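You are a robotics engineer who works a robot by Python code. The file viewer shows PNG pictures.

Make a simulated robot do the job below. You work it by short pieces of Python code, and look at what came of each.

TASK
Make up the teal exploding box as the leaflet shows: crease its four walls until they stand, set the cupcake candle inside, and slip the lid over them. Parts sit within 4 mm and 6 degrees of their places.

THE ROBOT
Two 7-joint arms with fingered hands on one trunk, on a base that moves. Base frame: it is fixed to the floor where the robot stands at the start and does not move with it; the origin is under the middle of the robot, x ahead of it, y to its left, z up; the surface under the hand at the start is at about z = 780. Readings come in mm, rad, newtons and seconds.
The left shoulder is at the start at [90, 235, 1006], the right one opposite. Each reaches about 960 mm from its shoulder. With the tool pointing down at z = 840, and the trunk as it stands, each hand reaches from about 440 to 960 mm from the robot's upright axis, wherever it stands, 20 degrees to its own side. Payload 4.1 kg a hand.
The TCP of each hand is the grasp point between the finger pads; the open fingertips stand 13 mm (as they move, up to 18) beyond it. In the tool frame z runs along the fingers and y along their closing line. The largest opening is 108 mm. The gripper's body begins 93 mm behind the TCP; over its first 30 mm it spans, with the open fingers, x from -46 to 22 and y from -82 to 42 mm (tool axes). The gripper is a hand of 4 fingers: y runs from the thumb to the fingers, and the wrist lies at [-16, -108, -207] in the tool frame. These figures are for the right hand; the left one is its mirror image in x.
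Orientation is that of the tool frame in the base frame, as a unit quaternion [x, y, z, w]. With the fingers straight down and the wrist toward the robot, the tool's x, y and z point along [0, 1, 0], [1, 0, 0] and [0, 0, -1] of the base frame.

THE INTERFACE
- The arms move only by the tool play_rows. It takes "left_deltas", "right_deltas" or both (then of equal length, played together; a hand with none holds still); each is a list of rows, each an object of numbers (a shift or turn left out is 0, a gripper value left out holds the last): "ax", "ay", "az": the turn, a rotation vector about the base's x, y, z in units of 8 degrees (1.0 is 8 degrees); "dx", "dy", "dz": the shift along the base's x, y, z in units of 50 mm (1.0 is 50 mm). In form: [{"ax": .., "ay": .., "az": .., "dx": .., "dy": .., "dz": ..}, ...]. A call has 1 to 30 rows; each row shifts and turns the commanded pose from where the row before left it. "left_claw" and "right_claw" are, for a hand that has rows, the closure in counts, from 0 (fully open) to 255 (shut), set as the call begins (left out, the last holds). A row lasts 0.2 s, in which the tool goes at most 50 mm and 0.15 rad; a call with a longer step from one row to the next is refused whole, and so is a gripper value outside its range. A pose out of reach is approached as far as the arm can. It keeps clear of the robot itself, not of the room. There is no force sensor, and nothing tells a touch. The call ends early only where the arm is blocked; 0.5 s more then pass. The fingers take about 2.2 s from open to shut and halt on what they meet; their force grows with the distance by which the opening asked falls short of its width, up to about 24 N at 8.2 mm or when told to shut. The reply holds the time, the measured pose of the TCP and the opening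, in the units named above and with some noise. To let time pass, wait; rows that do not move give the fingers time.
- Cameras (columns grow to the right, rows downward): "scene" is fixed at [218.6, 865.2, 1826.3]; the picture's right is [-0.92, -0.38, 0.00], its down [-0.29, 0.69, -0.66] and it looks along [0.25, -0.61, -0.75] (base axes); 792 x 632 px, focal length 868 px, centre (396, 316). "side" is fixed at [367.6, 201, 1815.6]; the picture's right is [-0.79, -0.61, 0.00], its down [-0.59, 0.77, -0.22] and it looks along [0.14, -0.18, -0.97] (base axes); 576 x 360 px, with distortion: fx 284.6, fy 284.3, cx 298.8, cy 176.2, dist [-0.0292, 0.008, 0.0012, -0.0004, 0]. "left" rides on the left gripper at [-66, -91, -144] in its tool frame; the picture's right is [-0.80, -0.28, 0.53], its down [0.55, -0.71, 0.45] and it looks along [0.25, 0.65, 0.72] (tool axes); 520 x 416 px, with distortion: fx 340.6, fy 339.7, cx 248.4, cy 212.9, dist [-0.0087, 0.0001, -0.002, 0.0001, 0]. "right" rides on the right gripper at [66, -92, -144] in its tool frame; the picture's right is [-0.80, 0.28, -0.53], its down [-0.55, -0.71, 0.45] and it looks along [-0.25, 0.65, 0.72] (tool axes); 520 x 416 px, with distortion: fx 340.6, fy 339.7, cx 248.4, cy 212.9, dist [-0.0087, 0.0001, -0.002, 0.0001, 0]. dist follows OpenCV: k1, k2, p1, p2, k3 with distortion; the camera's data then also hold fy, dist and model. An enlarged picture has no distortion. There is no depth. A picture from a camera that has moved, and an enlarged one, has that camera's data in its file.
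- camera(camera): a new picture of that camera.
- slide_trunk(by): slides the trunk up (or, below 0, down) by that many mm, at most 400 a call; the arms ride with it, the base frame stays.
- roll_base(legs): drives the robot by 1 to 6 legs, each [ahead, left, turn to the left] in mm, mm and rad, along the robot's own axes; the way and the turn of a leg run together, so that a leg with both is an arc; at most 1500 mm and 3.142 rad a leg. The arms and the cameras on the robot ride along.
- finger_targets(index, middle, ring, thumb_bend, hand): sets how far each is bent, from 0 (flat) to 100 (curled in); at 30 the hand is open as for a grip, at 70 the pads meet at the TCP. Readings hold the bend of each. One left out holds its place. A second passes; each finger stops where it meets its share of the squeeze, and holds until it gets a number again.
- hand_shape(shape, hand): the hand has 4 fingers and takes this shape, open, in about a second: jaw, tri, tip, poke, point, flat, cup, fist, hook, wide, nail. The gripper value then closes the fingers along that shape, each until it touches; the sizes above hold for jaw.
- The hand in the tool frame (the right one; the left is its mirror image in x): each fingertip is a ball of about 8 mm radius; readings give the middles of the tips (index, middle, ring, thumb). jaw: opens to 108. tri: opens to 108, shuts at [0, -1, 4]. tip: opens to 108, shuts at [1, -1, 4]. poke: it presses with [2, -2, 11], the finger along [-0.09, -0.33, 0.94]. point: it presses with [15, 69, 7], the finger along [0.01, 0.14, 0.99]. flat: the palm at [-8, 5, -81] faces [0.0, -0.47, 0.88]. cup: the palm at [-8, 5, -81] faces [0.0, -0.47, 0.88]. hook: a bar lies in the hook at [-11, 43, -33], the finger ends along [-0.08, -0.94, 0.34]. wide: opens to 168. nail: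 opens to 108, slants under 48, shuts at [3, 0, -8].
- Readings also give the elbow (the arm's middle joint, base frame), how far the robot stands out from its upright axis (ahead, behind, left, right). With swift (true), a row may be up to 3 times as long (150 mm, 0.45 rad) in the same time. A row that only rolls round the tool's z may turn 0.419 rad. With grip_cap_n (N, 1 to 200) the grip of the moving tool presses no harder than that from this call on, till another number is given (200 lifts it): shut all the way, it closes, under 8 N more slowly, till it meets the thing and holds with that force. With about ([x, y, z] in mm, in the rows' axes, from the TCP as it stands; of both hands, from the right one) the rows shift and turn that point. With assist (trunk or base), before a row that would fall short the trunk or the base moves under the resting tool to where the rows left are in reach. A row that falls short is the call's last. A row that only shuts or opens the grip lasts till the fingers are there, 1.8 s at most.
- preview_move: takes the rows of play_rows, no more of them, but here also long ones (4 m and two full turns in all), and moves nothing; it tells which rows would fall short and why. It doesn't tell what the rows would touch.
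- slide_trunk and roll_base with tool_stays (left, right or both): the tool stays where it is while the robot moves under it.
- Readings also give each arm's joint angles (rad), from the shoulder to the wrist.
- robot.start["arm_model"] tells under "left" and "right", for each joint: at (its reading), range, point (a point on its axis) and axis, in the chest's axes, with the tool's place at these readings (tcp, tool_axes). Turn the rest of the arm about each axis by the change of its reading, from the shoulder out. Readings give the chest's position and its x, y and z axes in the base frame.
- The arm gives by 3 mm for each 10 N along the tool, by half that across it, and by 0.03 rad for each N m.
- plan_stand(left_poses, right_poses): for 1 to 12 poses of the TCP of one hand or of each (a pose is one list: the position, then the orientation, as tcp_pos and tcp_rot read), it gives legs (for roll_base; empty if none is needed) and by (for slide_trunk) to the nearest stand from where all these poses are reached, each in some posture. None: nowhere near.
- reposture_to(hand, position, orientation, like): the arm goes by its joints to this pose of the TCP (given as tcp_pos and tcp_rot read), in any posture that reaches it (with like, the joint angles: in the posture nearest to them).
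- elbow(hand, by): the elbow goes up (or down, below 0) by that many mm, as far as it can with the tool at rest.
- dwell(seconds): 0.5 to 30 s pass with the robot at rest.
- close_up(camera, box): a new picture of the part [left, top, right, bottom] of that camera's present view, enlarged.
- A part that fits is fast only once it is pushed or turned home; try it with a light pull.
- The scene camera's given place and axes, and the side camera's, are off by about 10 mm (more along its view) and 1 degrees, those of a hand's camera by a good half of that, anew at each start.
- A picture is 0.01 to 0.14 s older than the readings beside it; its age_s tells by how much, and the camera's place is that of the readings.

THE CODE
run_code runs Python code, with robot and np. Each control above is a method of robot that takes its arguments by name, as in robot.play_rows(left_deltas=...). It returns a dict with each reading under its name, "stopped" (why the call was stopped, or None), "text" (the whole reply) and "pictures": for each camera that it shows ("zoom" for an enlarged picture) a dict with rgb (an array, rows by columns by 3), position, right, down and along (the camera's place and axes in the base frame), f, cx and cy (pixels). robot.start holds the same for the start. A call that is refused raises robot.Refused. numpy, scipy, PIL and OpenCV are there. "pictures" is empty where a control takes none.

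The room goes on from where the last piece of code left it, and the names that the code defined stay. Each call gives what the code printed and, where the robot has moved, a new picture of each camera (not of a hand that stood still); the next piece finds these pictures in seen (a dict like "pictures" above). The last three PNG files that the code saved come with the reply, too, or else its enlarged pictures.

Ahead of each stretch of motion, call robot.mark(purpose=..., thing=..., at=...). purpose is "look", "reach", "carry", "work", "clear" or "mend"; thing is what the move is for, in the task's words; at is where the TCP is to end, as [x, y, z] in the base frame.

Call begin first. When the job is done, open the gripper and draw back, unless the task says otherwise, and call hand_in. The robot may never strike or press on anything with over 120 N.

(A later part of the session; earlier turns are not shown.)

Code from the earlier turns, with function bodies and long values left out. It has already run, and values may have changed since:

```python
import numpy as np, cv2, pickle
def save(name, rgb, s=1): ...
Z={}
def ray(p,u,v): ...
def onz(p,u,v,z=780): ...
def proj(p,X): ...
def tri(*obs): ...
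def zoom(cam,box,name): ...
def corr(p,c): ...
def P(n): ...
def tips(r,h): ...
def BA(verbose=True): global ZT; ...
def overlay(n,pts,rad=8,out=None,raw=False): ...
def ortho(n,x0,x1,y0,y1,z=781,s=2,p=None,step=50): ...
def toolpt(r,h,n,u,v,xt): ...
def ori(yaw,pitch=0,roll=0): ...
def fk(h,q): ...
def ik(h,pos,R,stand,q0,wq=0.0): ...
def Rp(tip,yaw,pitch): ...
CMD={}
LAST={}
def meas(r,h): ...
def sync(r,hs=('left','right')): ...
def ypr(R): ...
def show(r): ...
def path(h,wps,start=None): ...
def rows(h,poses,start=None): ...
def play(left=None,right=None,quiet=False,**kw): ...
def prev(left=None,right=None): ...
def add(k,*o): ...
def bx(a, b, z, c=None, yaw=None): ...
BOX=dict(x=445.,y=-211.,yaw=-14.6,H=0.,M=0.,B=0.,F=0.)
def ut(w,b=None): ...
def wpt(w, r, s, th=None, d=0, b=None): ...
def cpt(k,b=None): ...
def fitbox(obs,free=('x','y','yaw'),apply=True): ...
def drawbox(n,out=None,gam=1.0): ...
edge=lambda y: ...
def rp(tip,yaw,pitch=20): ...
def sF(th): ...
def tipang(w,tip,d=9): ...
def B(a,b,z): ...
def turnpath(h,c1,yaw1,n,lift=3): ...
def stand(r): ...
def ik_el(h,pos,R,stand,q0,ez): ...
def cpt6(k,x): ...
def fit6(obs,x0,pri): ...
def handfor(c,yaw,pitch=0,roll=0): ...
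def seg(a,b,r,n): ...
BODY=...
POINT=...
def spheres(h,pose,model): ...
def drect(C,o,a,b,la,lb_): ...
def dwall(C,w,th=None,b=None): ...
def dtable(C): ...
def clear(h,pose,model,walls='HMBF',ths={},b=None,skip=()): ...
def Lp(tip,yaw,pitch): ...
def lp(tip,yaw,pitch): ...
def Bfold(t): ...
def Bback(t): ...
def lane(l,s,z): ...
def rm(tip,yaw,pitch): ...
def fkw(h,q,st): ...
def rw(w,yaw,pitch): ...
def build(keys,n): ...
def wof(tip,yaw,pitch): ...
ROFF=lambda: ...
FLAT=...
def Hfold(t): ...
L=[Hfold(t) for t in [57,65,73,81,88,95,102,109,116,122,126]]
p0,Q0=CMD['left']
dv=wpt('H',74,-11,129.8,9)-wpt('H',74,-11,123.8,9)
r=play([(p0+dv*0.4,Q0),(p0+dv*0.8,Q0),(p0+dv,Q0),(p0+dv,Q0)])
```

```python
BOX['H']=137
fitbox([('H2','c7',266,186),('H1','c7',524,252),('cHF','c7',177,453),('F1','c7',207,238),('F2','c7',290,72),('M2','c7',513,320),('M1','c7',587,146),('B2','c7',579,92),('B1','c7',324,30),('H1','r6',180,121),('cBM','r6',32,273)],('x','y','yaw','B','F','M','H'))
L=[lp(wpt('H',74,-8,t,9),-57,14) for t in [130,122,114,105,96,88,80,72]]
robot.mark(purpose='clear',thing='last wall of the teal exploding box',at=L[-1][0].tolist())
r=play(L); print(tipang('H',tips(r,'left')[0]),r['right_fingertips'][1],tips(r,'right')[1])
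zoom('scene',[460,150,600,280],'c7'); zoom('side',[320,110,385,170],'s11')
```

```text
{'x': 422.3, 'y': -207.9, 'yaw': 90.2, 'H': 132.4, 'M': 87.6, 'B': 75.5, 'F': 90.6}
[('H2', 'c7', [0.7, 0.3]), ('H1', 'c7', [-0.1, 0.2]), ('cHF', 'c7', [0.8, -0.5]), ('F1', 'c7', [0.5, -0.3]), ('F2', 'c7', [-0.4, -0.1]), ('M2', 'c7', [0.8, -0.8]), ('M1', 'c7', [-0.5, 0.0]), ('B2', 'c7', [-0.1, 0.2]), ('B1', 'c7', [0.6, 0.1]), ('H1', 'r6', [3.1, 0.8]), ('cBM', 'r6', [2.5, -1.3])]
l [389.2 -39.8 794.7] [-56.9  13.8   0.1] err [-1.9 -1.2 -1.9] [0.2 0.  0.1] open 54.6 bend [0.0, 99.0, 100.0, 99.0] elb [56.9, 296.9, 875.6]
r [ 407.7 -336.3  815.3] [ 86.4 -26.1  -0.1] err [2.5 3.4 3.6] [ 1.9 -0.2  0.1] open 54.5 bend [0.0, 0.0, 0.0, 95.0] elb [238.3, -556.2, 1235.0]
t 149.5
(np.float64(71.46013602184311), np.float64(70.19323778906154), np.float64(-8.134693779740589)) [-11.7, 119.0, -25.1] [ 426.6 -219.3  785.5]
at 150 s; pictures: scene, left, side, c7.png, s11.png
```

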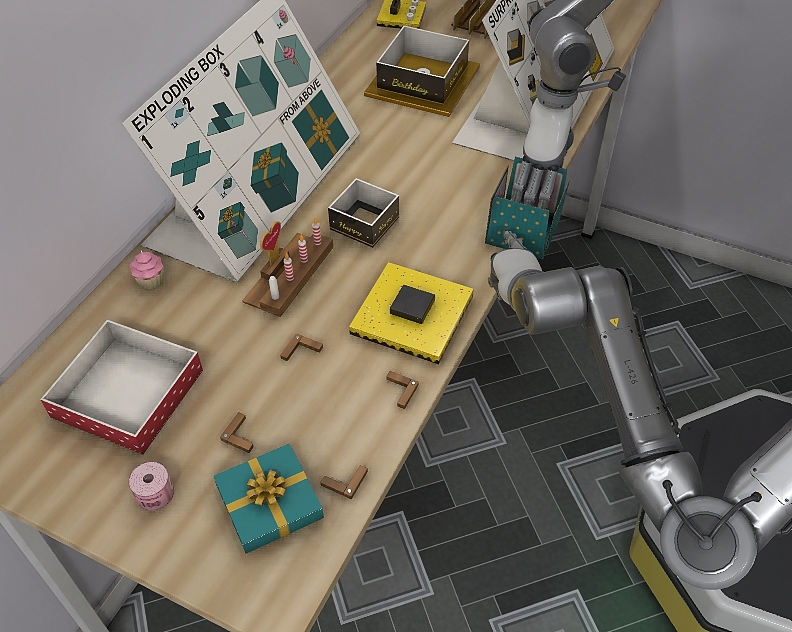

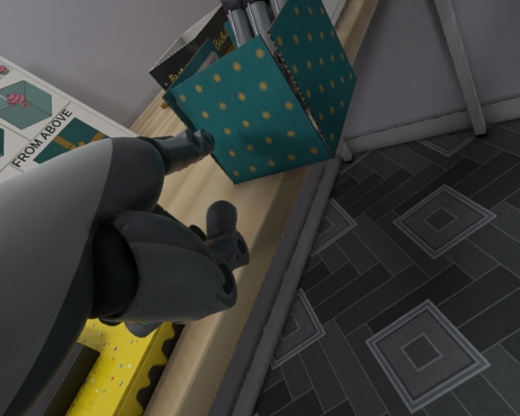

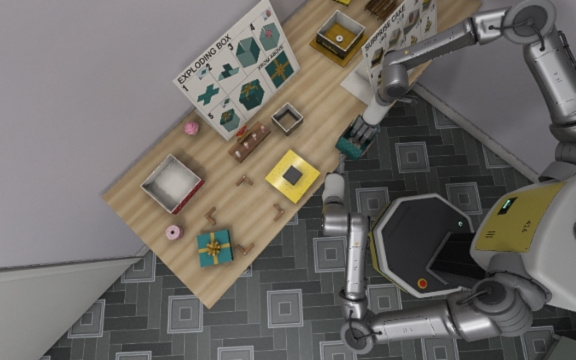

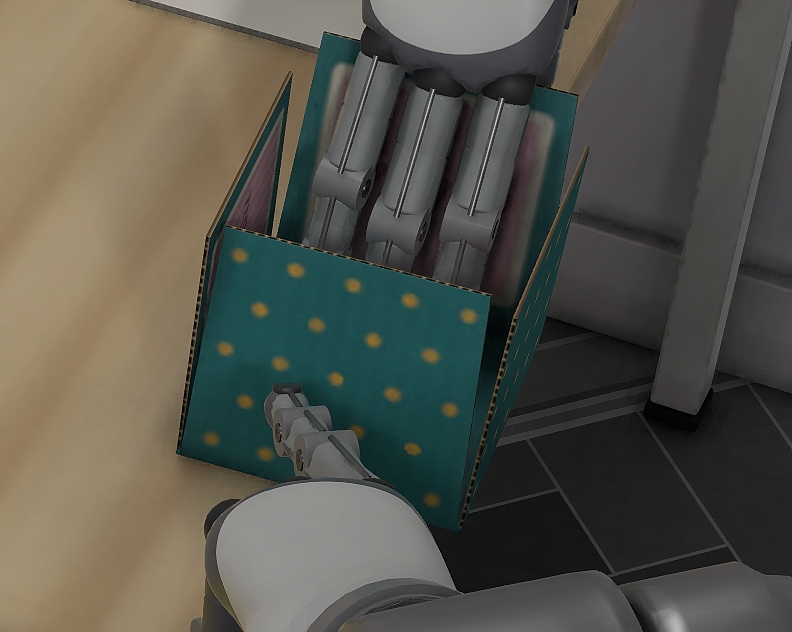

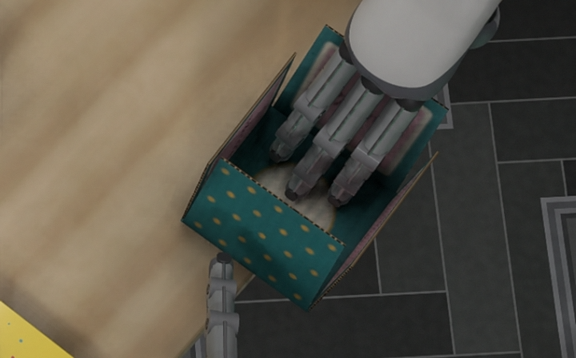

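```python
BOX['H']=97
fitbox([('H2','c7',227,226),('H1','c7',490,295),('cHF','c7',177,453),('cMH','c7',460,531),('F1','c7',207,238),('F2','c7',290,72),('M2','c7',513,320),('M1','c7',587,146),('B2','c7',578,94),('B1','c7',323,32),('H2','s11',222,159),('H1','s11',344,244),('cHF','s11',181,220),('cMH','s11',307,311),('F2','s11',296,53),('M1','s11',437,153)],('x','y','yaw','B','F','M','H'))
```

```text
{'x': 422.9, 'y': -207.5, 'yaw': 90.0, 'H': 98.6, 'M': 87.2, 'B': 76.1, 'F': 91.1}
[('H2', 'c7', [0.0, 0.1]), ('H1', 'c7', [0.2, 0.3]), ('cHF', 'c7', [-0.1, -0.6]), ('cMH', 'c7', [-1.0, -0.2]), ('F1', 'c7', [0.4, -0.2]), ('F2', 'c7', [0.0, 0.1]), ('M2', 'c7', [0.5, -0.4]), ('M1', 'c7', [-0.3, 0.6]), ('B2', 'c7', [-0.3, 0.3]), ('B1', 'c7', [0.4, -0.2]), ('H2', 's11', [-0.3, -0.8]), ('H1', 's11', [0.7, 0.9]), ('cHF', 's11', [0.0, 0.1]), ('cMH', 's11', [-0.0, 0.4]), ('F2', 's11', [-0.6, 0.1]), ('M1', 's11', [0.2, -0.6])]
at 150 s; pictures: none, as the robot has not moved
```

```python
p0,Q0=CMD['right']; dv=np.array([66,2,0.])
Rr_=path('right',[(p0+dv*0.08,None,5),(p0+dv*0.92,None,9),(p0+dv,None,5)])
pm,Qm=meas(LAST['r'],'right'); print(clear('right',(pm+dv,Qm),FLAT,''))
L=path('left',[(*lp((440,-125,880),-66,2),16,5),(*lp((485,-165,905),-80,-22),16,5)])
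prev(L,Rr_)
robot.mark(purpose='carry',thing='teal exploding box, slid back from the edge',at=Rr_[-1][0].tolist())
r=play(L,Rr_); print(r['right_fingertips'][1],tips(r,'right')[1],tips(r,'left')[0])
zoom('side',[300,95,375,160],'s11'); zoom('scene',[420,135,570,270],'c7'); zoom('right',[200,0,520,260],'r6')
```

```text
{'tab': (-4, 16), 'leaf': (31, 33)}
left every row is in reach
left fingertips at the last pose, as now bent (base frame): [[485.0, -164.0, 903.0], [493.0, -70.0, 977.0], [509.0, -68.0, 984.0], [476.0, -101.0, 932.0]]
right every row is in reach
right fingertips at the last pose, as now bent (base frame): [[467.0, -232.0, 788.0], [490.0, -222.0, 779.0], [514.0, -234.0, 786.0], [464.0, -292.0, 822.0]]
l [479.7 -58.2 920.1] [-80.2 -22.1  -0.2] err [-1.3 -2.   1.7] [ 0.1  0.2 -0.1] open 54.6 bend [0.0, 99.0, 100.0, 99.0] elb [245.1, 177.6, 1046.2]
r [ 472.8 -334.4  816.4] [ 87.3 -25.8   0.1] err [1.6 3.3 4.7] [ 2.2 -0.   0.9] open 54.5 bend [0.0, 0.0, 0.0, 96.0] elb [254.3, -535.3, 1200.1]
t 152.2
[-12.1, 116.8, -23.3] [ 490.3 -219.8  786.5] [ 484.8 -165.5  904.7]
at 153 s; pictures: scene, right, left, side, s11.png, c7.png, r6.png
```

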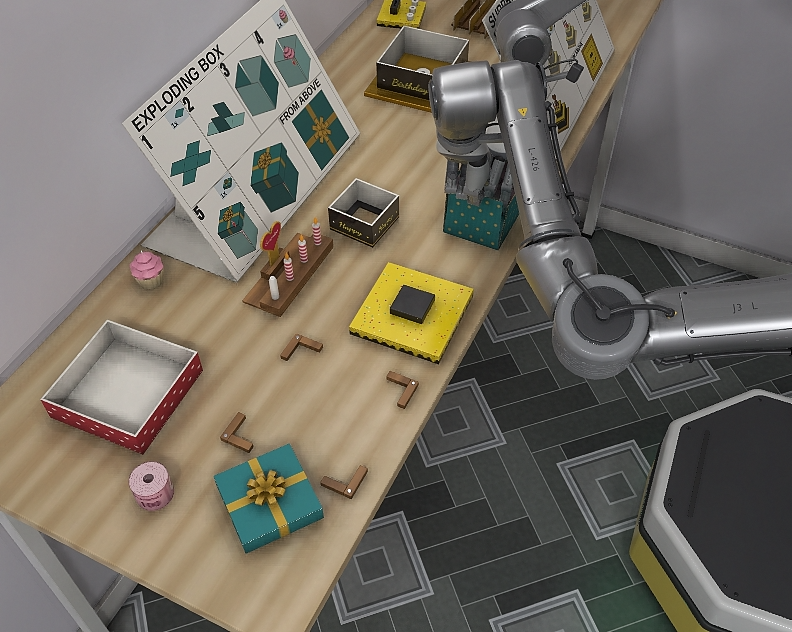

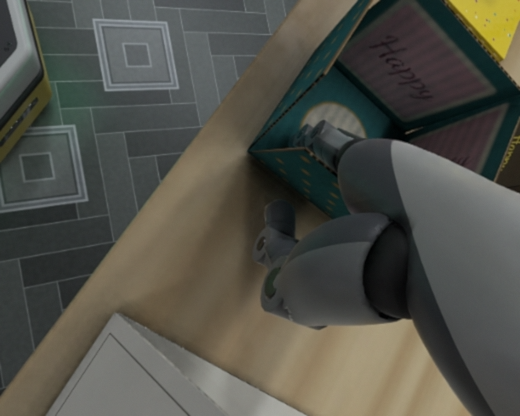

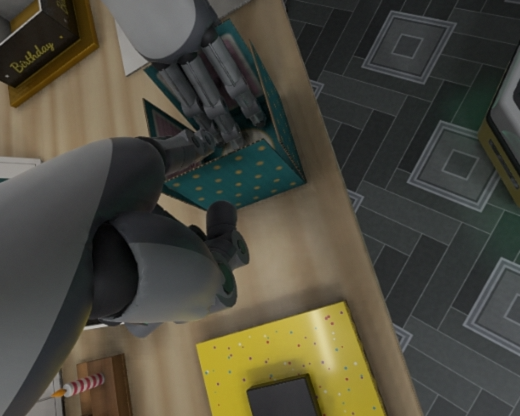

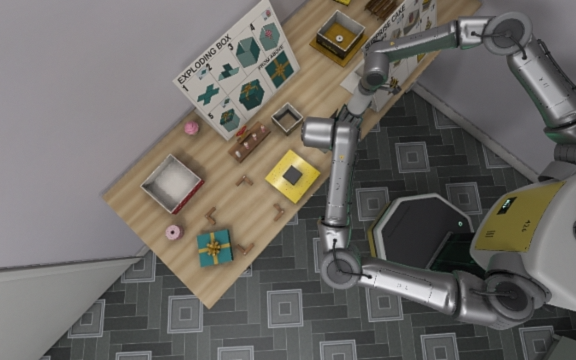

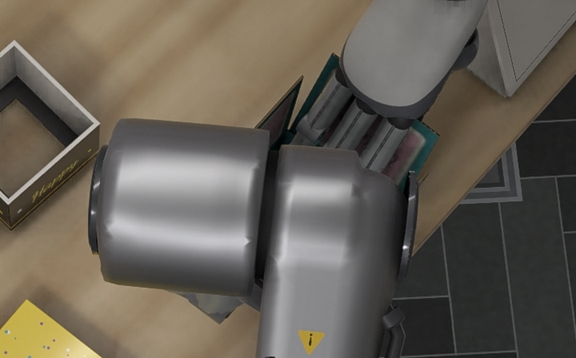

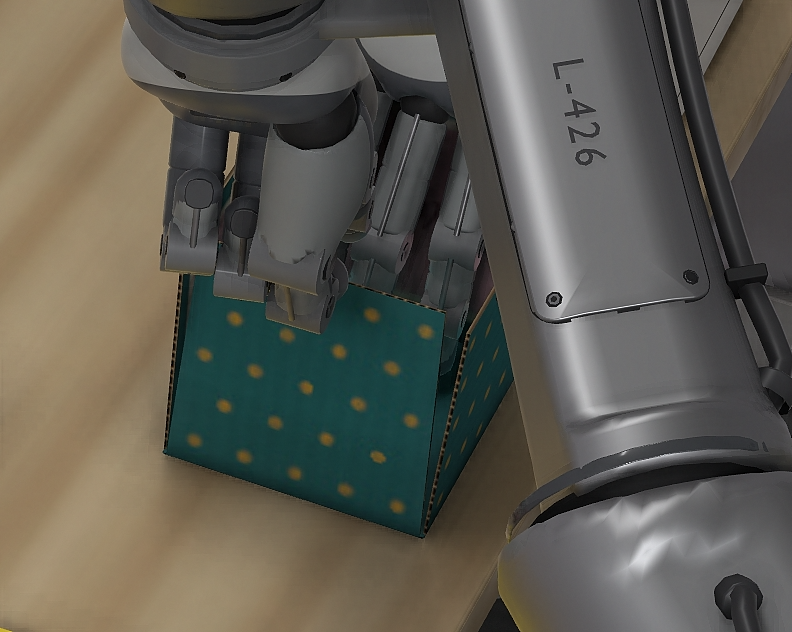

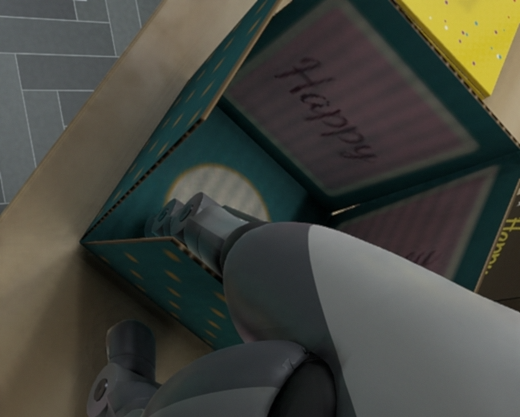

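```python
BOX.update(x=486,y=-207,yaw=86)
fitbox([('H1','c7',444,312),('cHF','c7',164,452),('cMH','c7',424,537),('M2','c7',469,334),('B1','s11',335,53),('B2','s11',440,136),('F2','s11',303,76),('cBM','r6',80,243),('M1','r6',203,119),('B2','r6',172,238)],('x','y','yaw','B','F','M','H'))
uH,tH=ut('H'); uF,tF=ut('F'); LOFF=np.array([-1.3,-2.0,1.5]); YL=BOX['yaw']-180+8
L=path('left',[(*lp(lane(17,0,886),YL,-25),12),(*lp(lane(16,0,864),YL,-25),8),(*lp(lane(37.5,0,864),YL,-25),5)])
CR,rr=spheres('right',meas(LAST['r'],'right'),FLAT)
for ps in L[::2]+L[-1:]:
    pp=(ps[0]+LOFF,ps[1]); C,rl=spheres('left',pp,POINT); print(C[8],{k:v for k,v in clear('left',pp,POINT,'MFH').items()},round((np.linalg.norm(C[:,None]-CR[None],axis=2)-rl[:,None]-rr[None]).min()))
prev(L)
```

```text
{'x': 490.0, 'y': -206.5, 'yaw': 86.3, 'H': 97.2, 'M': 87.5, 'B': 74.5, 'F': 93.1}
[('H1', 'c7', [0.7, 0.4]), ('cHF', 'c7', [0.5, -1.0]), ('cMH', 'c7', [-0.5, -0.6]), ('M2', 'c7', [-0.9, -0.8]), ('B1', 's11', [-2.5, -3.7]), ('B2', 's11', [-2.0, -3.8]), ('F2', 's11', [-0.6, 0.8]), ('cBM', 'r6', [-1.8, -2.2]), ('M1', 'r6', [-1.0, -0.4]), ('B2', 'r6', [-1.7, -1.0])]
[ 487.5 -173.6  899.1] {'M': (46, 8), 'F': (46, 8), 'H': (16, 8), 'tab': (111, 8), 'leaf': (196, 8)} 77
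[ 491.1 -189.5  886. ] {'M': (46, 8), 'F': (37, 8), 'H': (15, 8), 'tab': (98, 8), 'leaf': (180, 8)} 59
[ 491.1 -190.2  871.3] {'M': (45, 7), 'F': (36, 8), 'H': (10, 7), 'tab': (83, 8), 'leaf': (180, 8)} 51
[ 491.4 -186.2  864. ] {'M': (43, 7), 'F': (35, 7), 'H': (2, 7), 'tab': (76, 8), 'leaf': (184, 8)} 50
[ 491.9 -177.6  864. ] {'M': (43, 7), 'F': (35, 7), 'H': (-3, 7), 'tab': (76, 8), 'leaf': (192, 8)} 58
[ 492.5 -169.   864. ] {'M': (43, 7), 'F': (35, 7), 'H': (-7, 8), 'tab': (76, 8), 'leaf': (201, 8)} 65
[ 492.5 -169.   864. ] {'M': (43, 7), 'F': (35, 7), 'H': (-7, 8), 'tab': (76, 8), 'leaf': (201, 8)} 65
left every row is in reach
left fingertips at the last pose, as now bent (base frame): [[492.0, -168.0, 862.0], [509.0, -79.0, 940.0], [525.0, -79.0, 947.0], [489.0, -106.0, 894.0]]
at 153 s; pictures: scene, side
```

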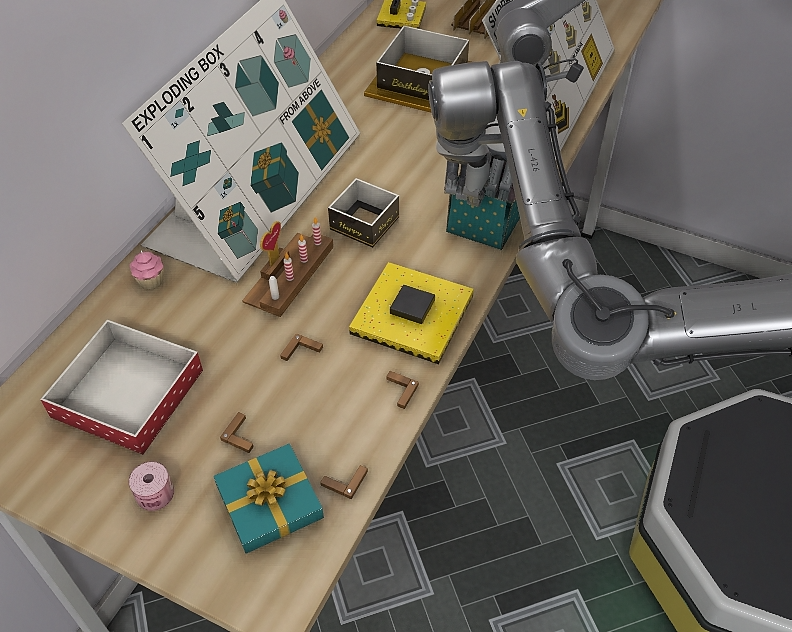

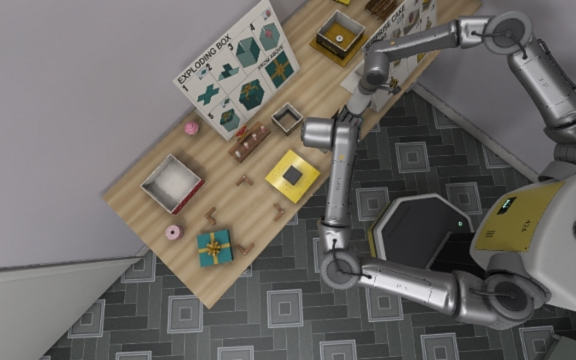

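```python
robot.mark(purpose='work',thing='last wall of the teal exploding box, set upright',at=L[-1][0].tolist())
r=play(L); print(r['right_fingertips'][1],tips(r,'right')[1],tips(r,'left')[0])
zoom('scene',[420,135,570,270],'c7'); zoom('left',[120,0,400,230],'l6')
```

```text
l [496.3 -60.9 881.9] [-85.8 -24.7   0.1] err [-2.3 -0.3 -0.3] [-0.3 -0.1 -0.1] open 54.6 bend [0.0, 99.0, 100.0, 99.0] elb [249.0, 163.1, 1033.3]
r [ 474.  -336.1  812.2] [ 86.7 -27.1   0.2] err [2.8 1.6 0.5] [0.9 0.1 0.3] open 54.4 bend [0.0, 0.0, 0.0, 97.0] elb [255.7, -534.2, 1200.2]
t 156.6
[-12.0, 123.7, -34.0] [ 493.2 -211.4  786.1] [ 490.8 -167.4  861.6]
at 157 s; pictures: scene, right, left, side, c7.png, l6.png
```

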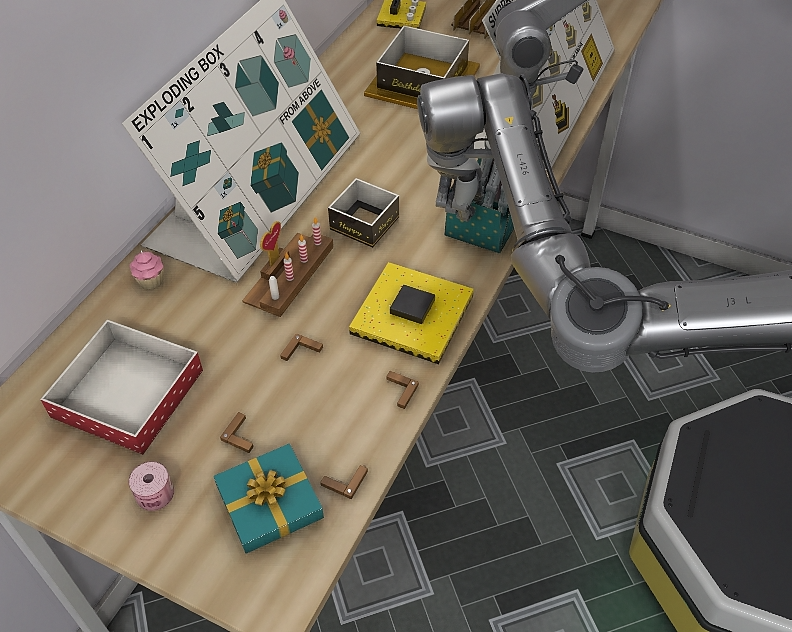

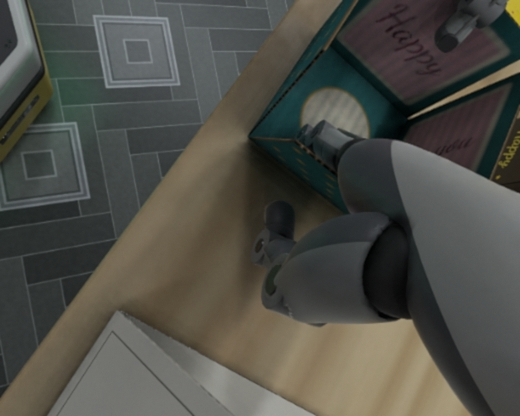

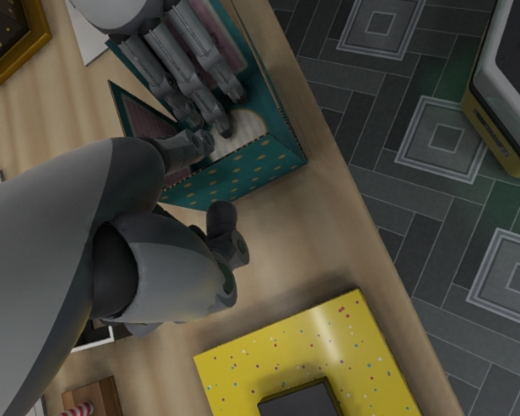

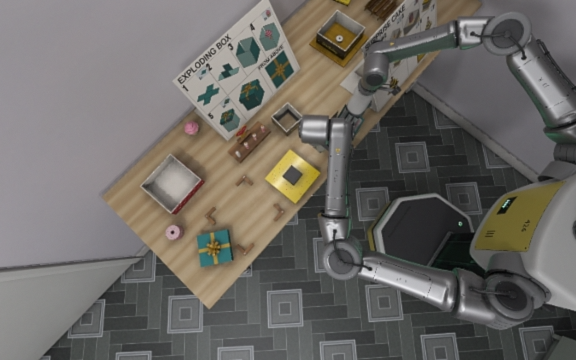

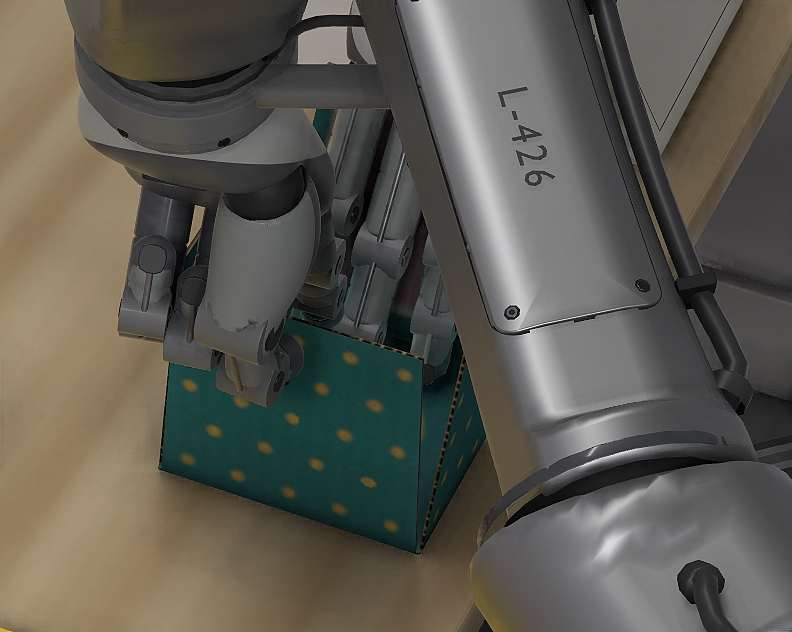

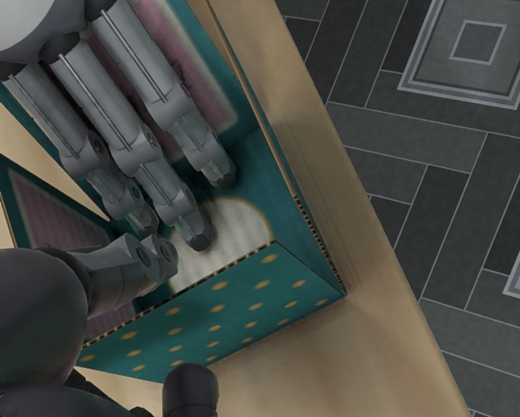

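```python
BOX['H']=88; BOX['y']=-199
fitbox([('H1','c7',423,360),('cHF','c7',160,468),('cMH','c7',419,553),('H1','l6',276,241),('cMH','l6',345,295),('M2','l6',296,195),('cBM','l6',258,127)],('x','y','yaw','H','M'))
uH,tH=ut('H'); uF,tF=ut('F')
pL0,QL0=CMD['left']; pR0,QR0=CMD['right']
L=path('left',[(pL0-uH*8,None,5),(pL0-uH*10+[0,0,35],None,14),(pL0+uH*50+[0,0,95],None,25)])
Rr_=path('right',[(pR0+[0,0,9],None,4.5),(pR0+uH*10+[0,0,30],None,10),(pR0+uH*14+[0,0,75],None,14),(pR0+uH*6+[0,0,125],None,20),(pR0+[-45,-25,170],None,25)])
CLs=[spheres('left',(p+LOFF,R),POINT) for p,R in L]; 
for i,ps in enumerate(Rr_):
    C,rr=spheres('right',(ps[0]+ROFF(),ps[1]),FLAT); CL,rl=CLs[min(i,len(L)-1)]
    if i%2: print(C[16],{k:v[0] for k,v in clear('right',(ps[0]+ROFF(),ps[1]),FLAT,'MFHB',{'B':92}).items()},round((np.linalg.norm(C[:,None]-CL[None],axis=2)-rr[:,None]-rl[None]).min()))
prev(L,Rr_)
robot.mark(purpose='clear',thing='teal exploding box',at=Rr_[-1][0].tolist())
r=play(L,Rr_)
zoom('scene',[420,135,570,270],'c7'); zoom('left',[120,0,400,230],'l6'); zoom('right',[170,60,420,260],'r6')
```

```text
{'x': 491.3, 'y': -195.6, 'yaw': 88.6, 'H': 87.0, 'M': 86.0, 'B': 74.5, 'F': 93.1}
[('H1', 'c7', [-0.0, 0.3]), ('cHF', 'c7', [-1.9, 1.9]), ('cMH', 'c7', [-0.6, -0.0]), ('H1', 'l6', [-0.1, -0.2]), ('cMH', 'l6', [-0.2, -0.6]), ('M2', 'l6', [-0.2, -0.4]), ('cBM', 'l6', [1.0, -0.5])]
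[ 491.1 -226.9  786.5] {'M': 19, 'F': 13, 'H': 73, 'B': -11, 'tab': -2, 'leaf': 36} 60
[ 491.3 -220.2  800.5] {'M': 20, 'F': 13, 'H': 67, 'B': -11, 'tab': 12, 'leaf': 45} 57
[ 491.4 -215.9  818.8] {'M': 21, 'F': 12, 'H': 63, 'B': -10, 'tab': 31, 'leaf': 55} 70
[ 491.4 -213.9  841.2] {'M': 23, 'F': 10, 'H': 63, 'B': -2, 'tab': 53, 'leaf': 63} 97
[ 491.4 -215.5  869.2] {'M': 25, 'F': 12, 'H': 66, 'B': 11, 'tab': 81, 'leaf': 70} 107
[ 491.3 -220.9  902.5] {'M': 41, 'F': 33, 'H': 76, 'B': 26, 'tab': 114, 'leaf': 78} 97
[ 461.2 -241.5  932.5] {'M': 55, 'F': 75, 'H': 108, 'B': 48, 'tab': 144, 'leaf': 95} 113
left every row is in reach
left fingertips at the last pose, as now bent (base frame): [[493.0, -118.0, 957.0], [511.0, -29.0, 1035.0], [527.0, -29.0, 1042.0], [491.0, -56.0, 989.0]]
right every row is in reach
right fingertips at the last pose, as now bent (base frame): [[422.0, -257.0, 958.0], [446.0, -237.0, 954.0], [469.0, -258.0, 956.0], [419.0, -318.0, 992.0]]
l [498.3 -11.5 977.2] [-85.8 -24.7   0.1] err [-1.5 -0.9 -0. ] [-0.3 -0.1 -0.1] open 54.6 bend [0.0, 99.0, 100.0, 99.0] elb [242.7, 189.3, 1096.6]
r [ 426.6 -360.2  982.1] [ 86.5 -27.8   0.1] err [0.4 2.5 0.4] [0.2 0.1 0.1] open 54.7 bend [0.0, 0.0, 0.0, 97.0] elb [197.7, -576.5, 1307.9]
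t 160.1
at 160 s; pictures: scene, right, left, side, c7.png, l6.png, r6.png
```

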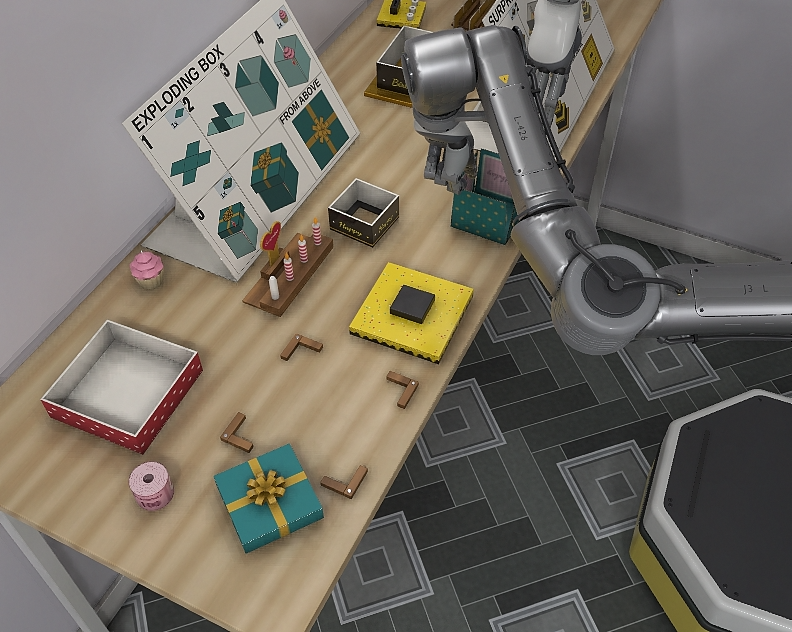

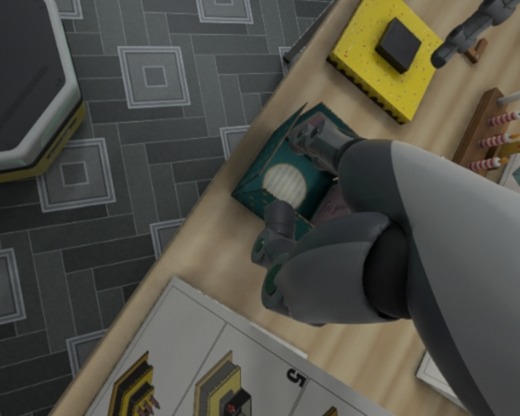

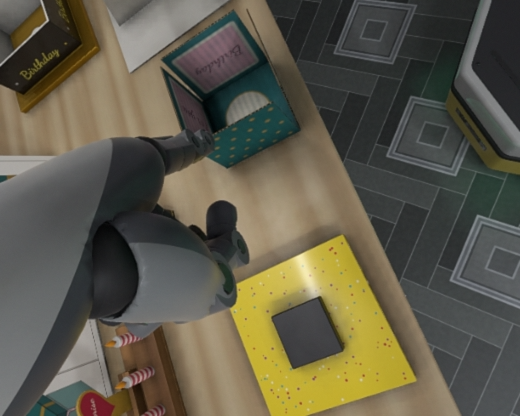

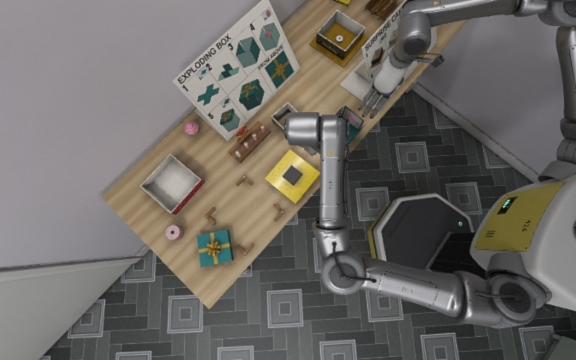

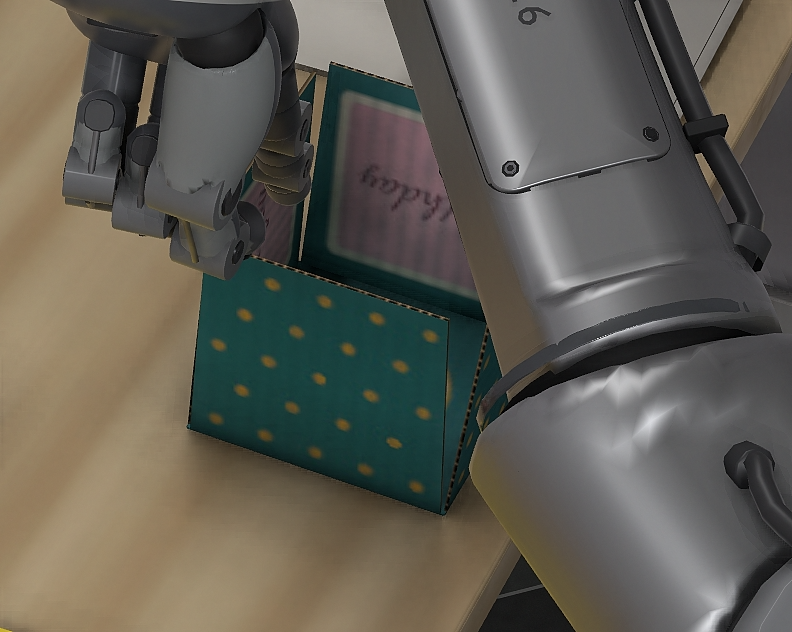

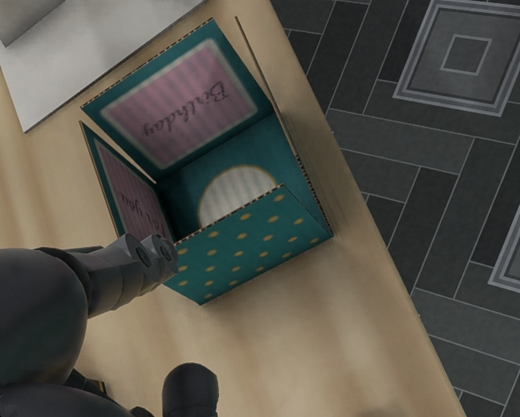

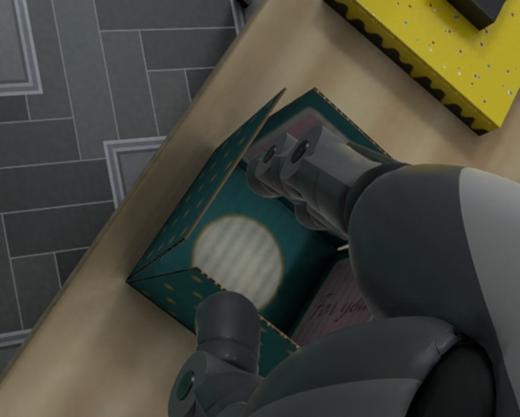

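```python
obs=[('H1','c7',447,320),('cHF','c7',188,428),('cMH','c7',444,514),('B1','c7',331,62),('F2','c7',317,72),
('B1','l6',81,107),('B2','l6',212,17),('F2','l6',80,122),('M1','l6',237,16),('M2','l6',297,157),('H1','l6',284,184),('cMH','l6',333,236),('cHF','l6',201,304),('cBM','l6',275,113),
('M2','r6',285,88),('M1','r6',186,238),('H1','r6',315,87),('B2','r6',193,267),('cBM','r6',127,281)]
BOX.update(x=488,y=-215,yaw=85,B=86)
fitbox(obs,free=('x','y','yaw','H','M','B','F'))
a=drawbox('c7'); b=drawbox('l6'); c=drawbox('r6')
print(a.shape,b.shape,c.shape)
save('ov_c7',a); save('ov_l6',b); save('ov_r6',c)
```

```text
{'x': 485.9, 'y': -219.5, 'yaw': 85.8, 'H': 87.2, 'M': 86.1, 'B': 88.5, 'F': 92.1}
[('H1', 'c7', [1.1, 0.2]), ('cHF', 'c7', [-0.1, -0.1]), ('cMH', 'c7', [-0.2, 0.2]), ('B1', 'c7', [-0.7, 0.5]), ('F2', 'c7', [-0.7, 1.0]), ('B1', 'l6', [-1.6, -0.6]), ('B2', 'l6', [-1.2, -1.1]), ('F2', 'l6', [-0.2, -1.8]), ('M1', 'l6', [-1.4, -1.5]), ('M2', 'l6', [0.2, -3.0]), ('H1', 'l6', [-0.4, -1.7]), ('cMH', 'l6', [-0.2, -1.6]), ('cHF', 'l6', [-1.2, -0.1]), ('cBM', 'l6', [1.1, -3.8]), ('M2', 'r6', [2.8, -2.2]), ('M1', 'r6', [3.3, -2.0]), ('H1', 'r6', [2.2, -1.4]), ('B2', 'r6', [5.5, -1.2]), ('cBM', 'r6', [3.7, -2.0])]
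(632, 792, 3) (417, 520, 3) (417, 520, 3)
Traceback (most recent call last):
  File "code111", line 8, in <module>
    save('ov_c7',a); save('ov_l6',b); save('ov_r6',c)
    ~~~~^^^^^^^^^^^
  File "code1", line 7, in save
    im.save(name)
    ~~~~~~~^^^^^^
ValueError: unknown file extension:
at 160 s; pictures: none, as the robot has not moved
```

```python
zoom('scene',[420,135,570,270],'c8'); zoom('side',[300,95,375,160],'s13')
r=robot.camera(camera='scene'); save('scene_now.png',r['pictures']['scene']['rgb'])
drawbox('c8','ov_c8.png'); drawbox('s13','ov_s13.png')
```

```text
at 160 s; pictures: scene_now.png, ov_c8.png, ov_s13.png
```

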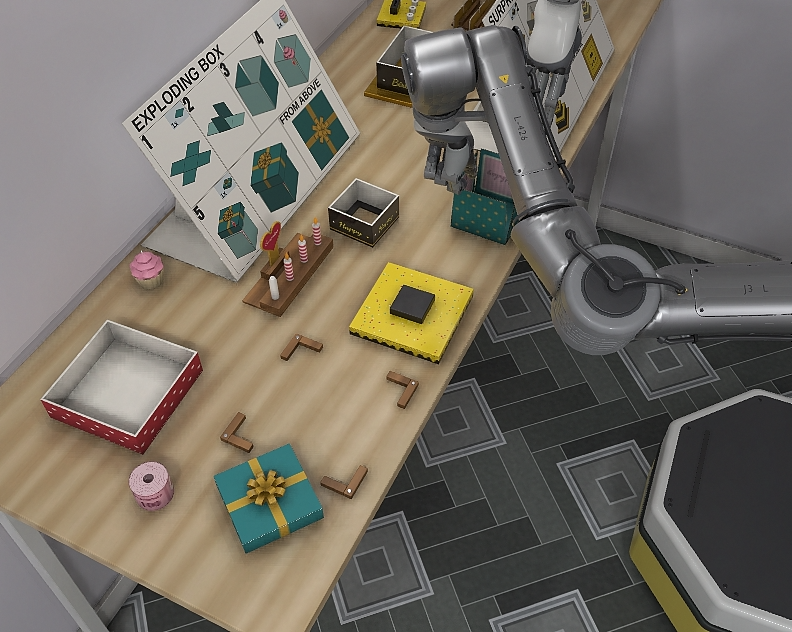

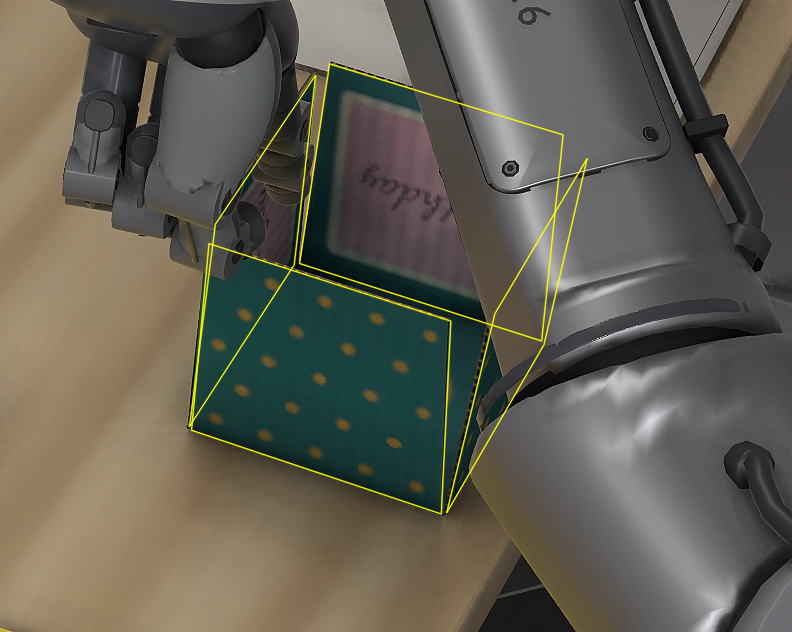

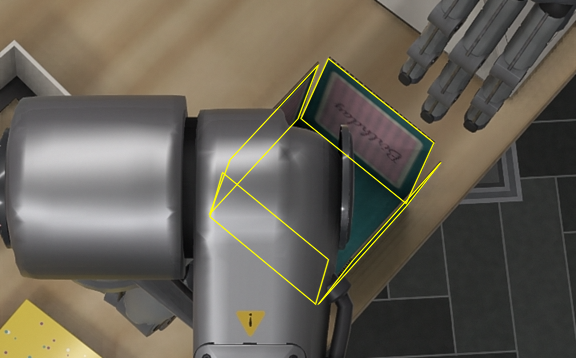

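```python
zoom('scene',[110,0,370,290],'leaf1')
zoom('scene',[105,230,190,300],'cup1')
r=robot.camera(camera='side'); save('side_now.png',r['pictures']['side']['rgb'])
```

```text
at 160 s; pictures: leaf1.png, cup1.png, side_now.png
```

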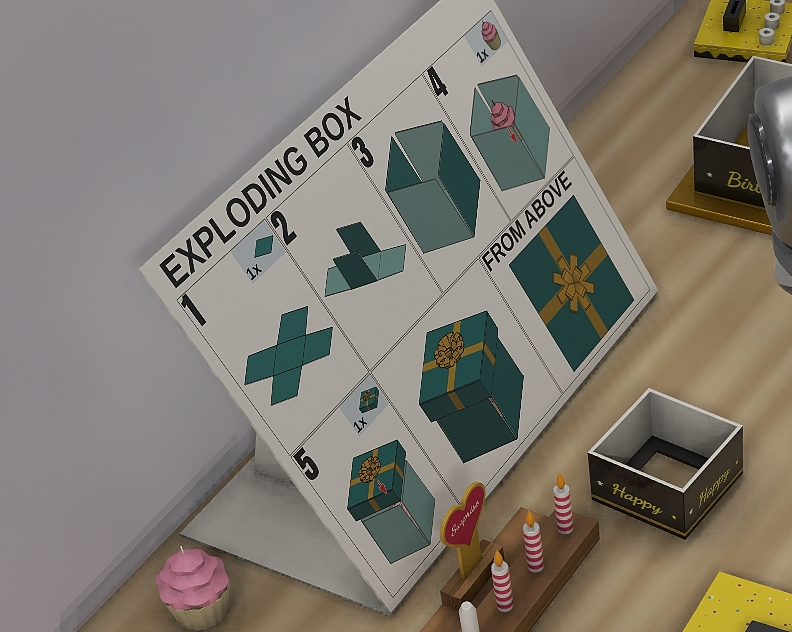

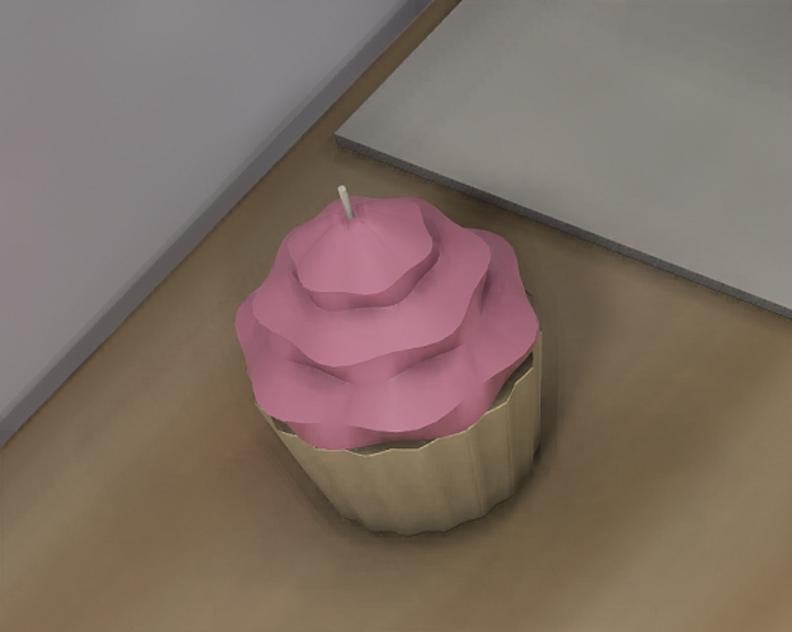

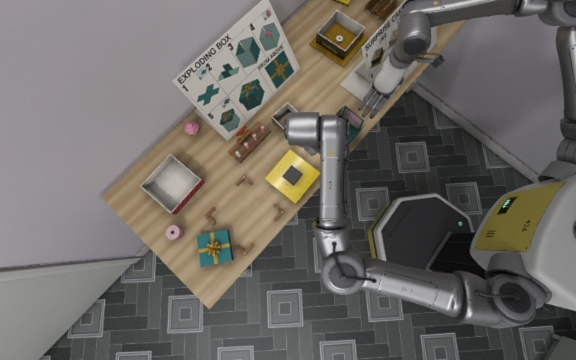

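```python
print(POINT);print(FLAT);print(BODY)
r=LAST['r']; print({k:v for k,v in r.items() if k not in('pictures','text')})
zoom('side',[172,114,212,140],'cup2')
zoom('side',[350,40,440,125],'rh')
```

```text
[(array([  6.,  28., -82.]), 11), (array([  7.2,  38.2, -75.8]), 11), (array([  8.5,  48.5, -69.5]), 11), (array([  9.8,  58.8, -63.2]), 11), (array([ 11.,  69., -57.]), 11), (array([ 11.,  69., -57.]), 10), (array([ 11.5,  79.5, -48.5]), 10), (array([ 12.,  90., -40.]), 10), ((12.7, 104.2, -26.8), 8), (array([ 11.,  34., -28.]), 10), (array([ 11. ,  23. , -31.5]), 10), (array([ 11.,  12., -35.]), 10), (array([ 11.,  12., -35.]), 13), (array([ 11.,  -3., -46.]), 13), (array([ 11., -18., -57.]), 13), (array([-12.,  38., -88.]), 11), (array([-11.7,  32. , -72.7]), 11), (array([-11.3,  26. , -57.3]), 11), (array([-11.,  20., -42.]), 11), (array([-32.,  33., -92.]), 11), (array([-31.,  27., -77.]), 11), (array([-30.,  21., -62.]), 11), (array([-29.,  15., -47.]), 11), ((-13, 5, -102), 28), ((-13, -30, -130), 32), ((-16, -70, -165), 36), ((-16, -108, -207), 52), ((66, -104, -160), 24), ((5, -30, -100), 20)]
[(array([  6.,  26., -81.]), 11), (array([  7.2,  36.8, -75. ]), 11), (array([  8.5,  47.5, -69. ]), 11), (array([  9.8,  58.2, -63. ]), 11), (array([ 11.,  69., -57.]), 11), (array([ 11.,  69., -57.]), 10), (array([ 11.5,  79.5, -48.5]), 10), (array([ 12.,  90., -40.]), 10), ((12.5, 103.8, -27.2), 8), (array([-12.,  28., -81.]), 11), (array([-11.8,  39.8, -73.2]), 11), (array([-11.7,  51.7, -65.3]), 11), (array([-11.5,  63.5, -57.5]), 11), (array([-11.3,  75.3, -49.7]), 11), (array([-11.2,  87.2, -41.8]), 11), (array([-11.,  99., -34.]), 11), (array([-10.9, 114.3, -21.4]), 8), (array([-30.,  26., -81.]), 11), (array([-30.8,  38.8, -72.6]), 11), (array([-31.6,  51.6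, -64.2]), 11), (array([-32.4,  64.4, -55.8]), 11), (array([-33.2,  77.2, -47.4]), 11), (array([-34.,  90., -39.]), 11), ((-34.5, 105, -26.4), 8), (array([ 11.,  34., -28.]), 10), (array([ 11. ,  23. , -31.5]), 10), (array([ 11.,  12., -35.]), 10), (array([ 11.,  12., -35.]), 13), (array([ 11.,  -3., -46.]), 13), (array([ 11., -18., -57.]), 13), ((-13, 5, -102), 28), ((-13, -30, -130), 32), ((-16, -70, -165), 36), ((-16, -108, -207), 52), ((66, -104, -160), 24), ((5, -30, -100), 20)]
[((-13, 5, -102), 28), ((-13, -30, -130), 32), ((-16, -70, -165), 36), ((-16, -108, -207), 52), ((66, -104, -160), 24), ((5, -30, -100), 20)]
{'stopped': None, 'clock': 160.1, 'left_tcp_pos': [498.3, -11.5, 977.2], 'left_tcp_rot': [0.976, 0.036, -0.007, -0.214], 'left_opening': 54.6, 'left_shape': 'fingers', 'left_bend': [0.0, 99.0, 100.0, 99.0], 'left_fingertips': [[-13.3, 104.6, -25.8], [10.9, -8.3, -60.2], [26.3, -10.5, -67.2], [-10.9, 33.9, -29.3]], 'left_joint angles': [1.358, 0.775, -0.812, 1.457, 1.588, -1.775, -0.548], 'left_elbow': [242.7, 189.3, 1096.6], 'right_tcp_pos': [426.6, -360.2, 982.1], 'right_tcp_rot': [0.03, 0.97, -0.24, -0.008], 'right_opening': 54.7, 'right_shape': 'fingers', 'right_bend': [0.0, 0.0, 0.0, 97.0], 'right_fingertips': [[12.5, 103.8, -27.2], [-12.2, 114.9, -19.9], [-35.8, 104.7, -26.1], [11.2, 34.0, -29.1]], 'right_joint angles': [2.056, 0.874, -2.126, 1.398, -0.731, 1.114, 2.173], 'right_elbow': [197.7, -576.5, 1307.9], "left joints allow a turn about the tool's z of": [0.873, -3.84], "right joints allow a turn about the tool's z of": [0.698, -1.571], 'trunk travel left (down, up)': [-593.0, 347.0], 'robot x, y, heading': [-195.6, -208.6, -0.006], 'stands out': [761.0, 289.0, 481.0, 449.0], 'chest position': [-192.2, -209.0, 1087.2], 'chest axes': [[1.0, -0.0027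, -0.0047], [0.0027, 1.0, 0.0], [0.0047, 0.0, 1.0]]}
at 160 s; pictures: cup2.png, rh.png
```

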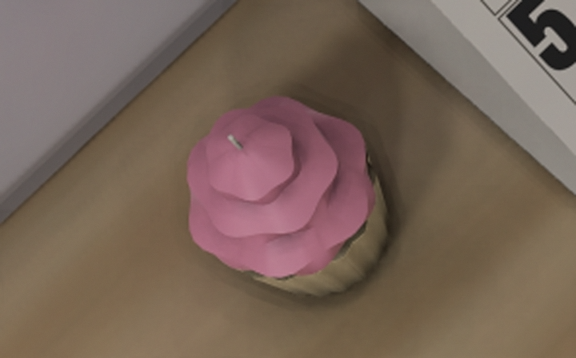

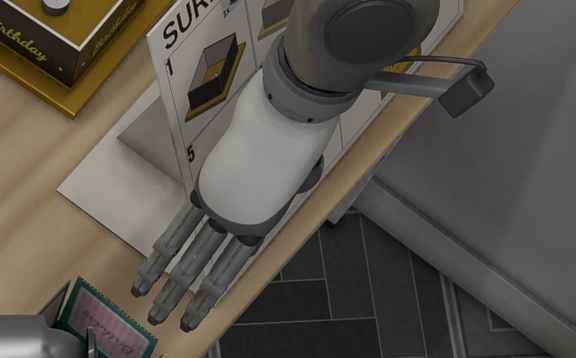

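```python
W,e=tri((P('cup1'),342,188),(P('cup2'),230,137)); print('wick',W,e)
W2,e=tri((P('cup1'),351,216),(P('cup2'),241,146)); print('wick foot',W2,e)
def rings(n,c,rs,out):
    p=P(n); im=np.ascontiguousarray(Z[n]['rgb']).copy(); a=np.linspace(0,2*np.pi,60)
    for (z,rad),col in zip(rs,[(255,255,0),(0,255,0),(0,255,255),(255,0,0),(0,0,255),(255,255,255)]):
        q=proj(p,np.c_[c[0]+rad*np.cos(a),c[1]+rad*np.sin(a),np.full(60,z)])
        cv2.polylines(im,[np.round(q*8).astype(np.int32)],True,col,1,cv2.LINE_AA,3)
    save(out,im)
c=(W[:2]+W2[:2])/2
rs=[(780,18),(806,24),(813,24),(823,19),(831,11)]
rings('cup1',c,rs,'o1.png'); rings('cup2',c,rs,'o2.png')
```

```text
wick [945.5 120.8 846.7] [0.0, 0.0]
wick foot [945.9 120.3 839.1] [0.1, 0.1]
at 160 s; pictures: o1.png, o2.png
```

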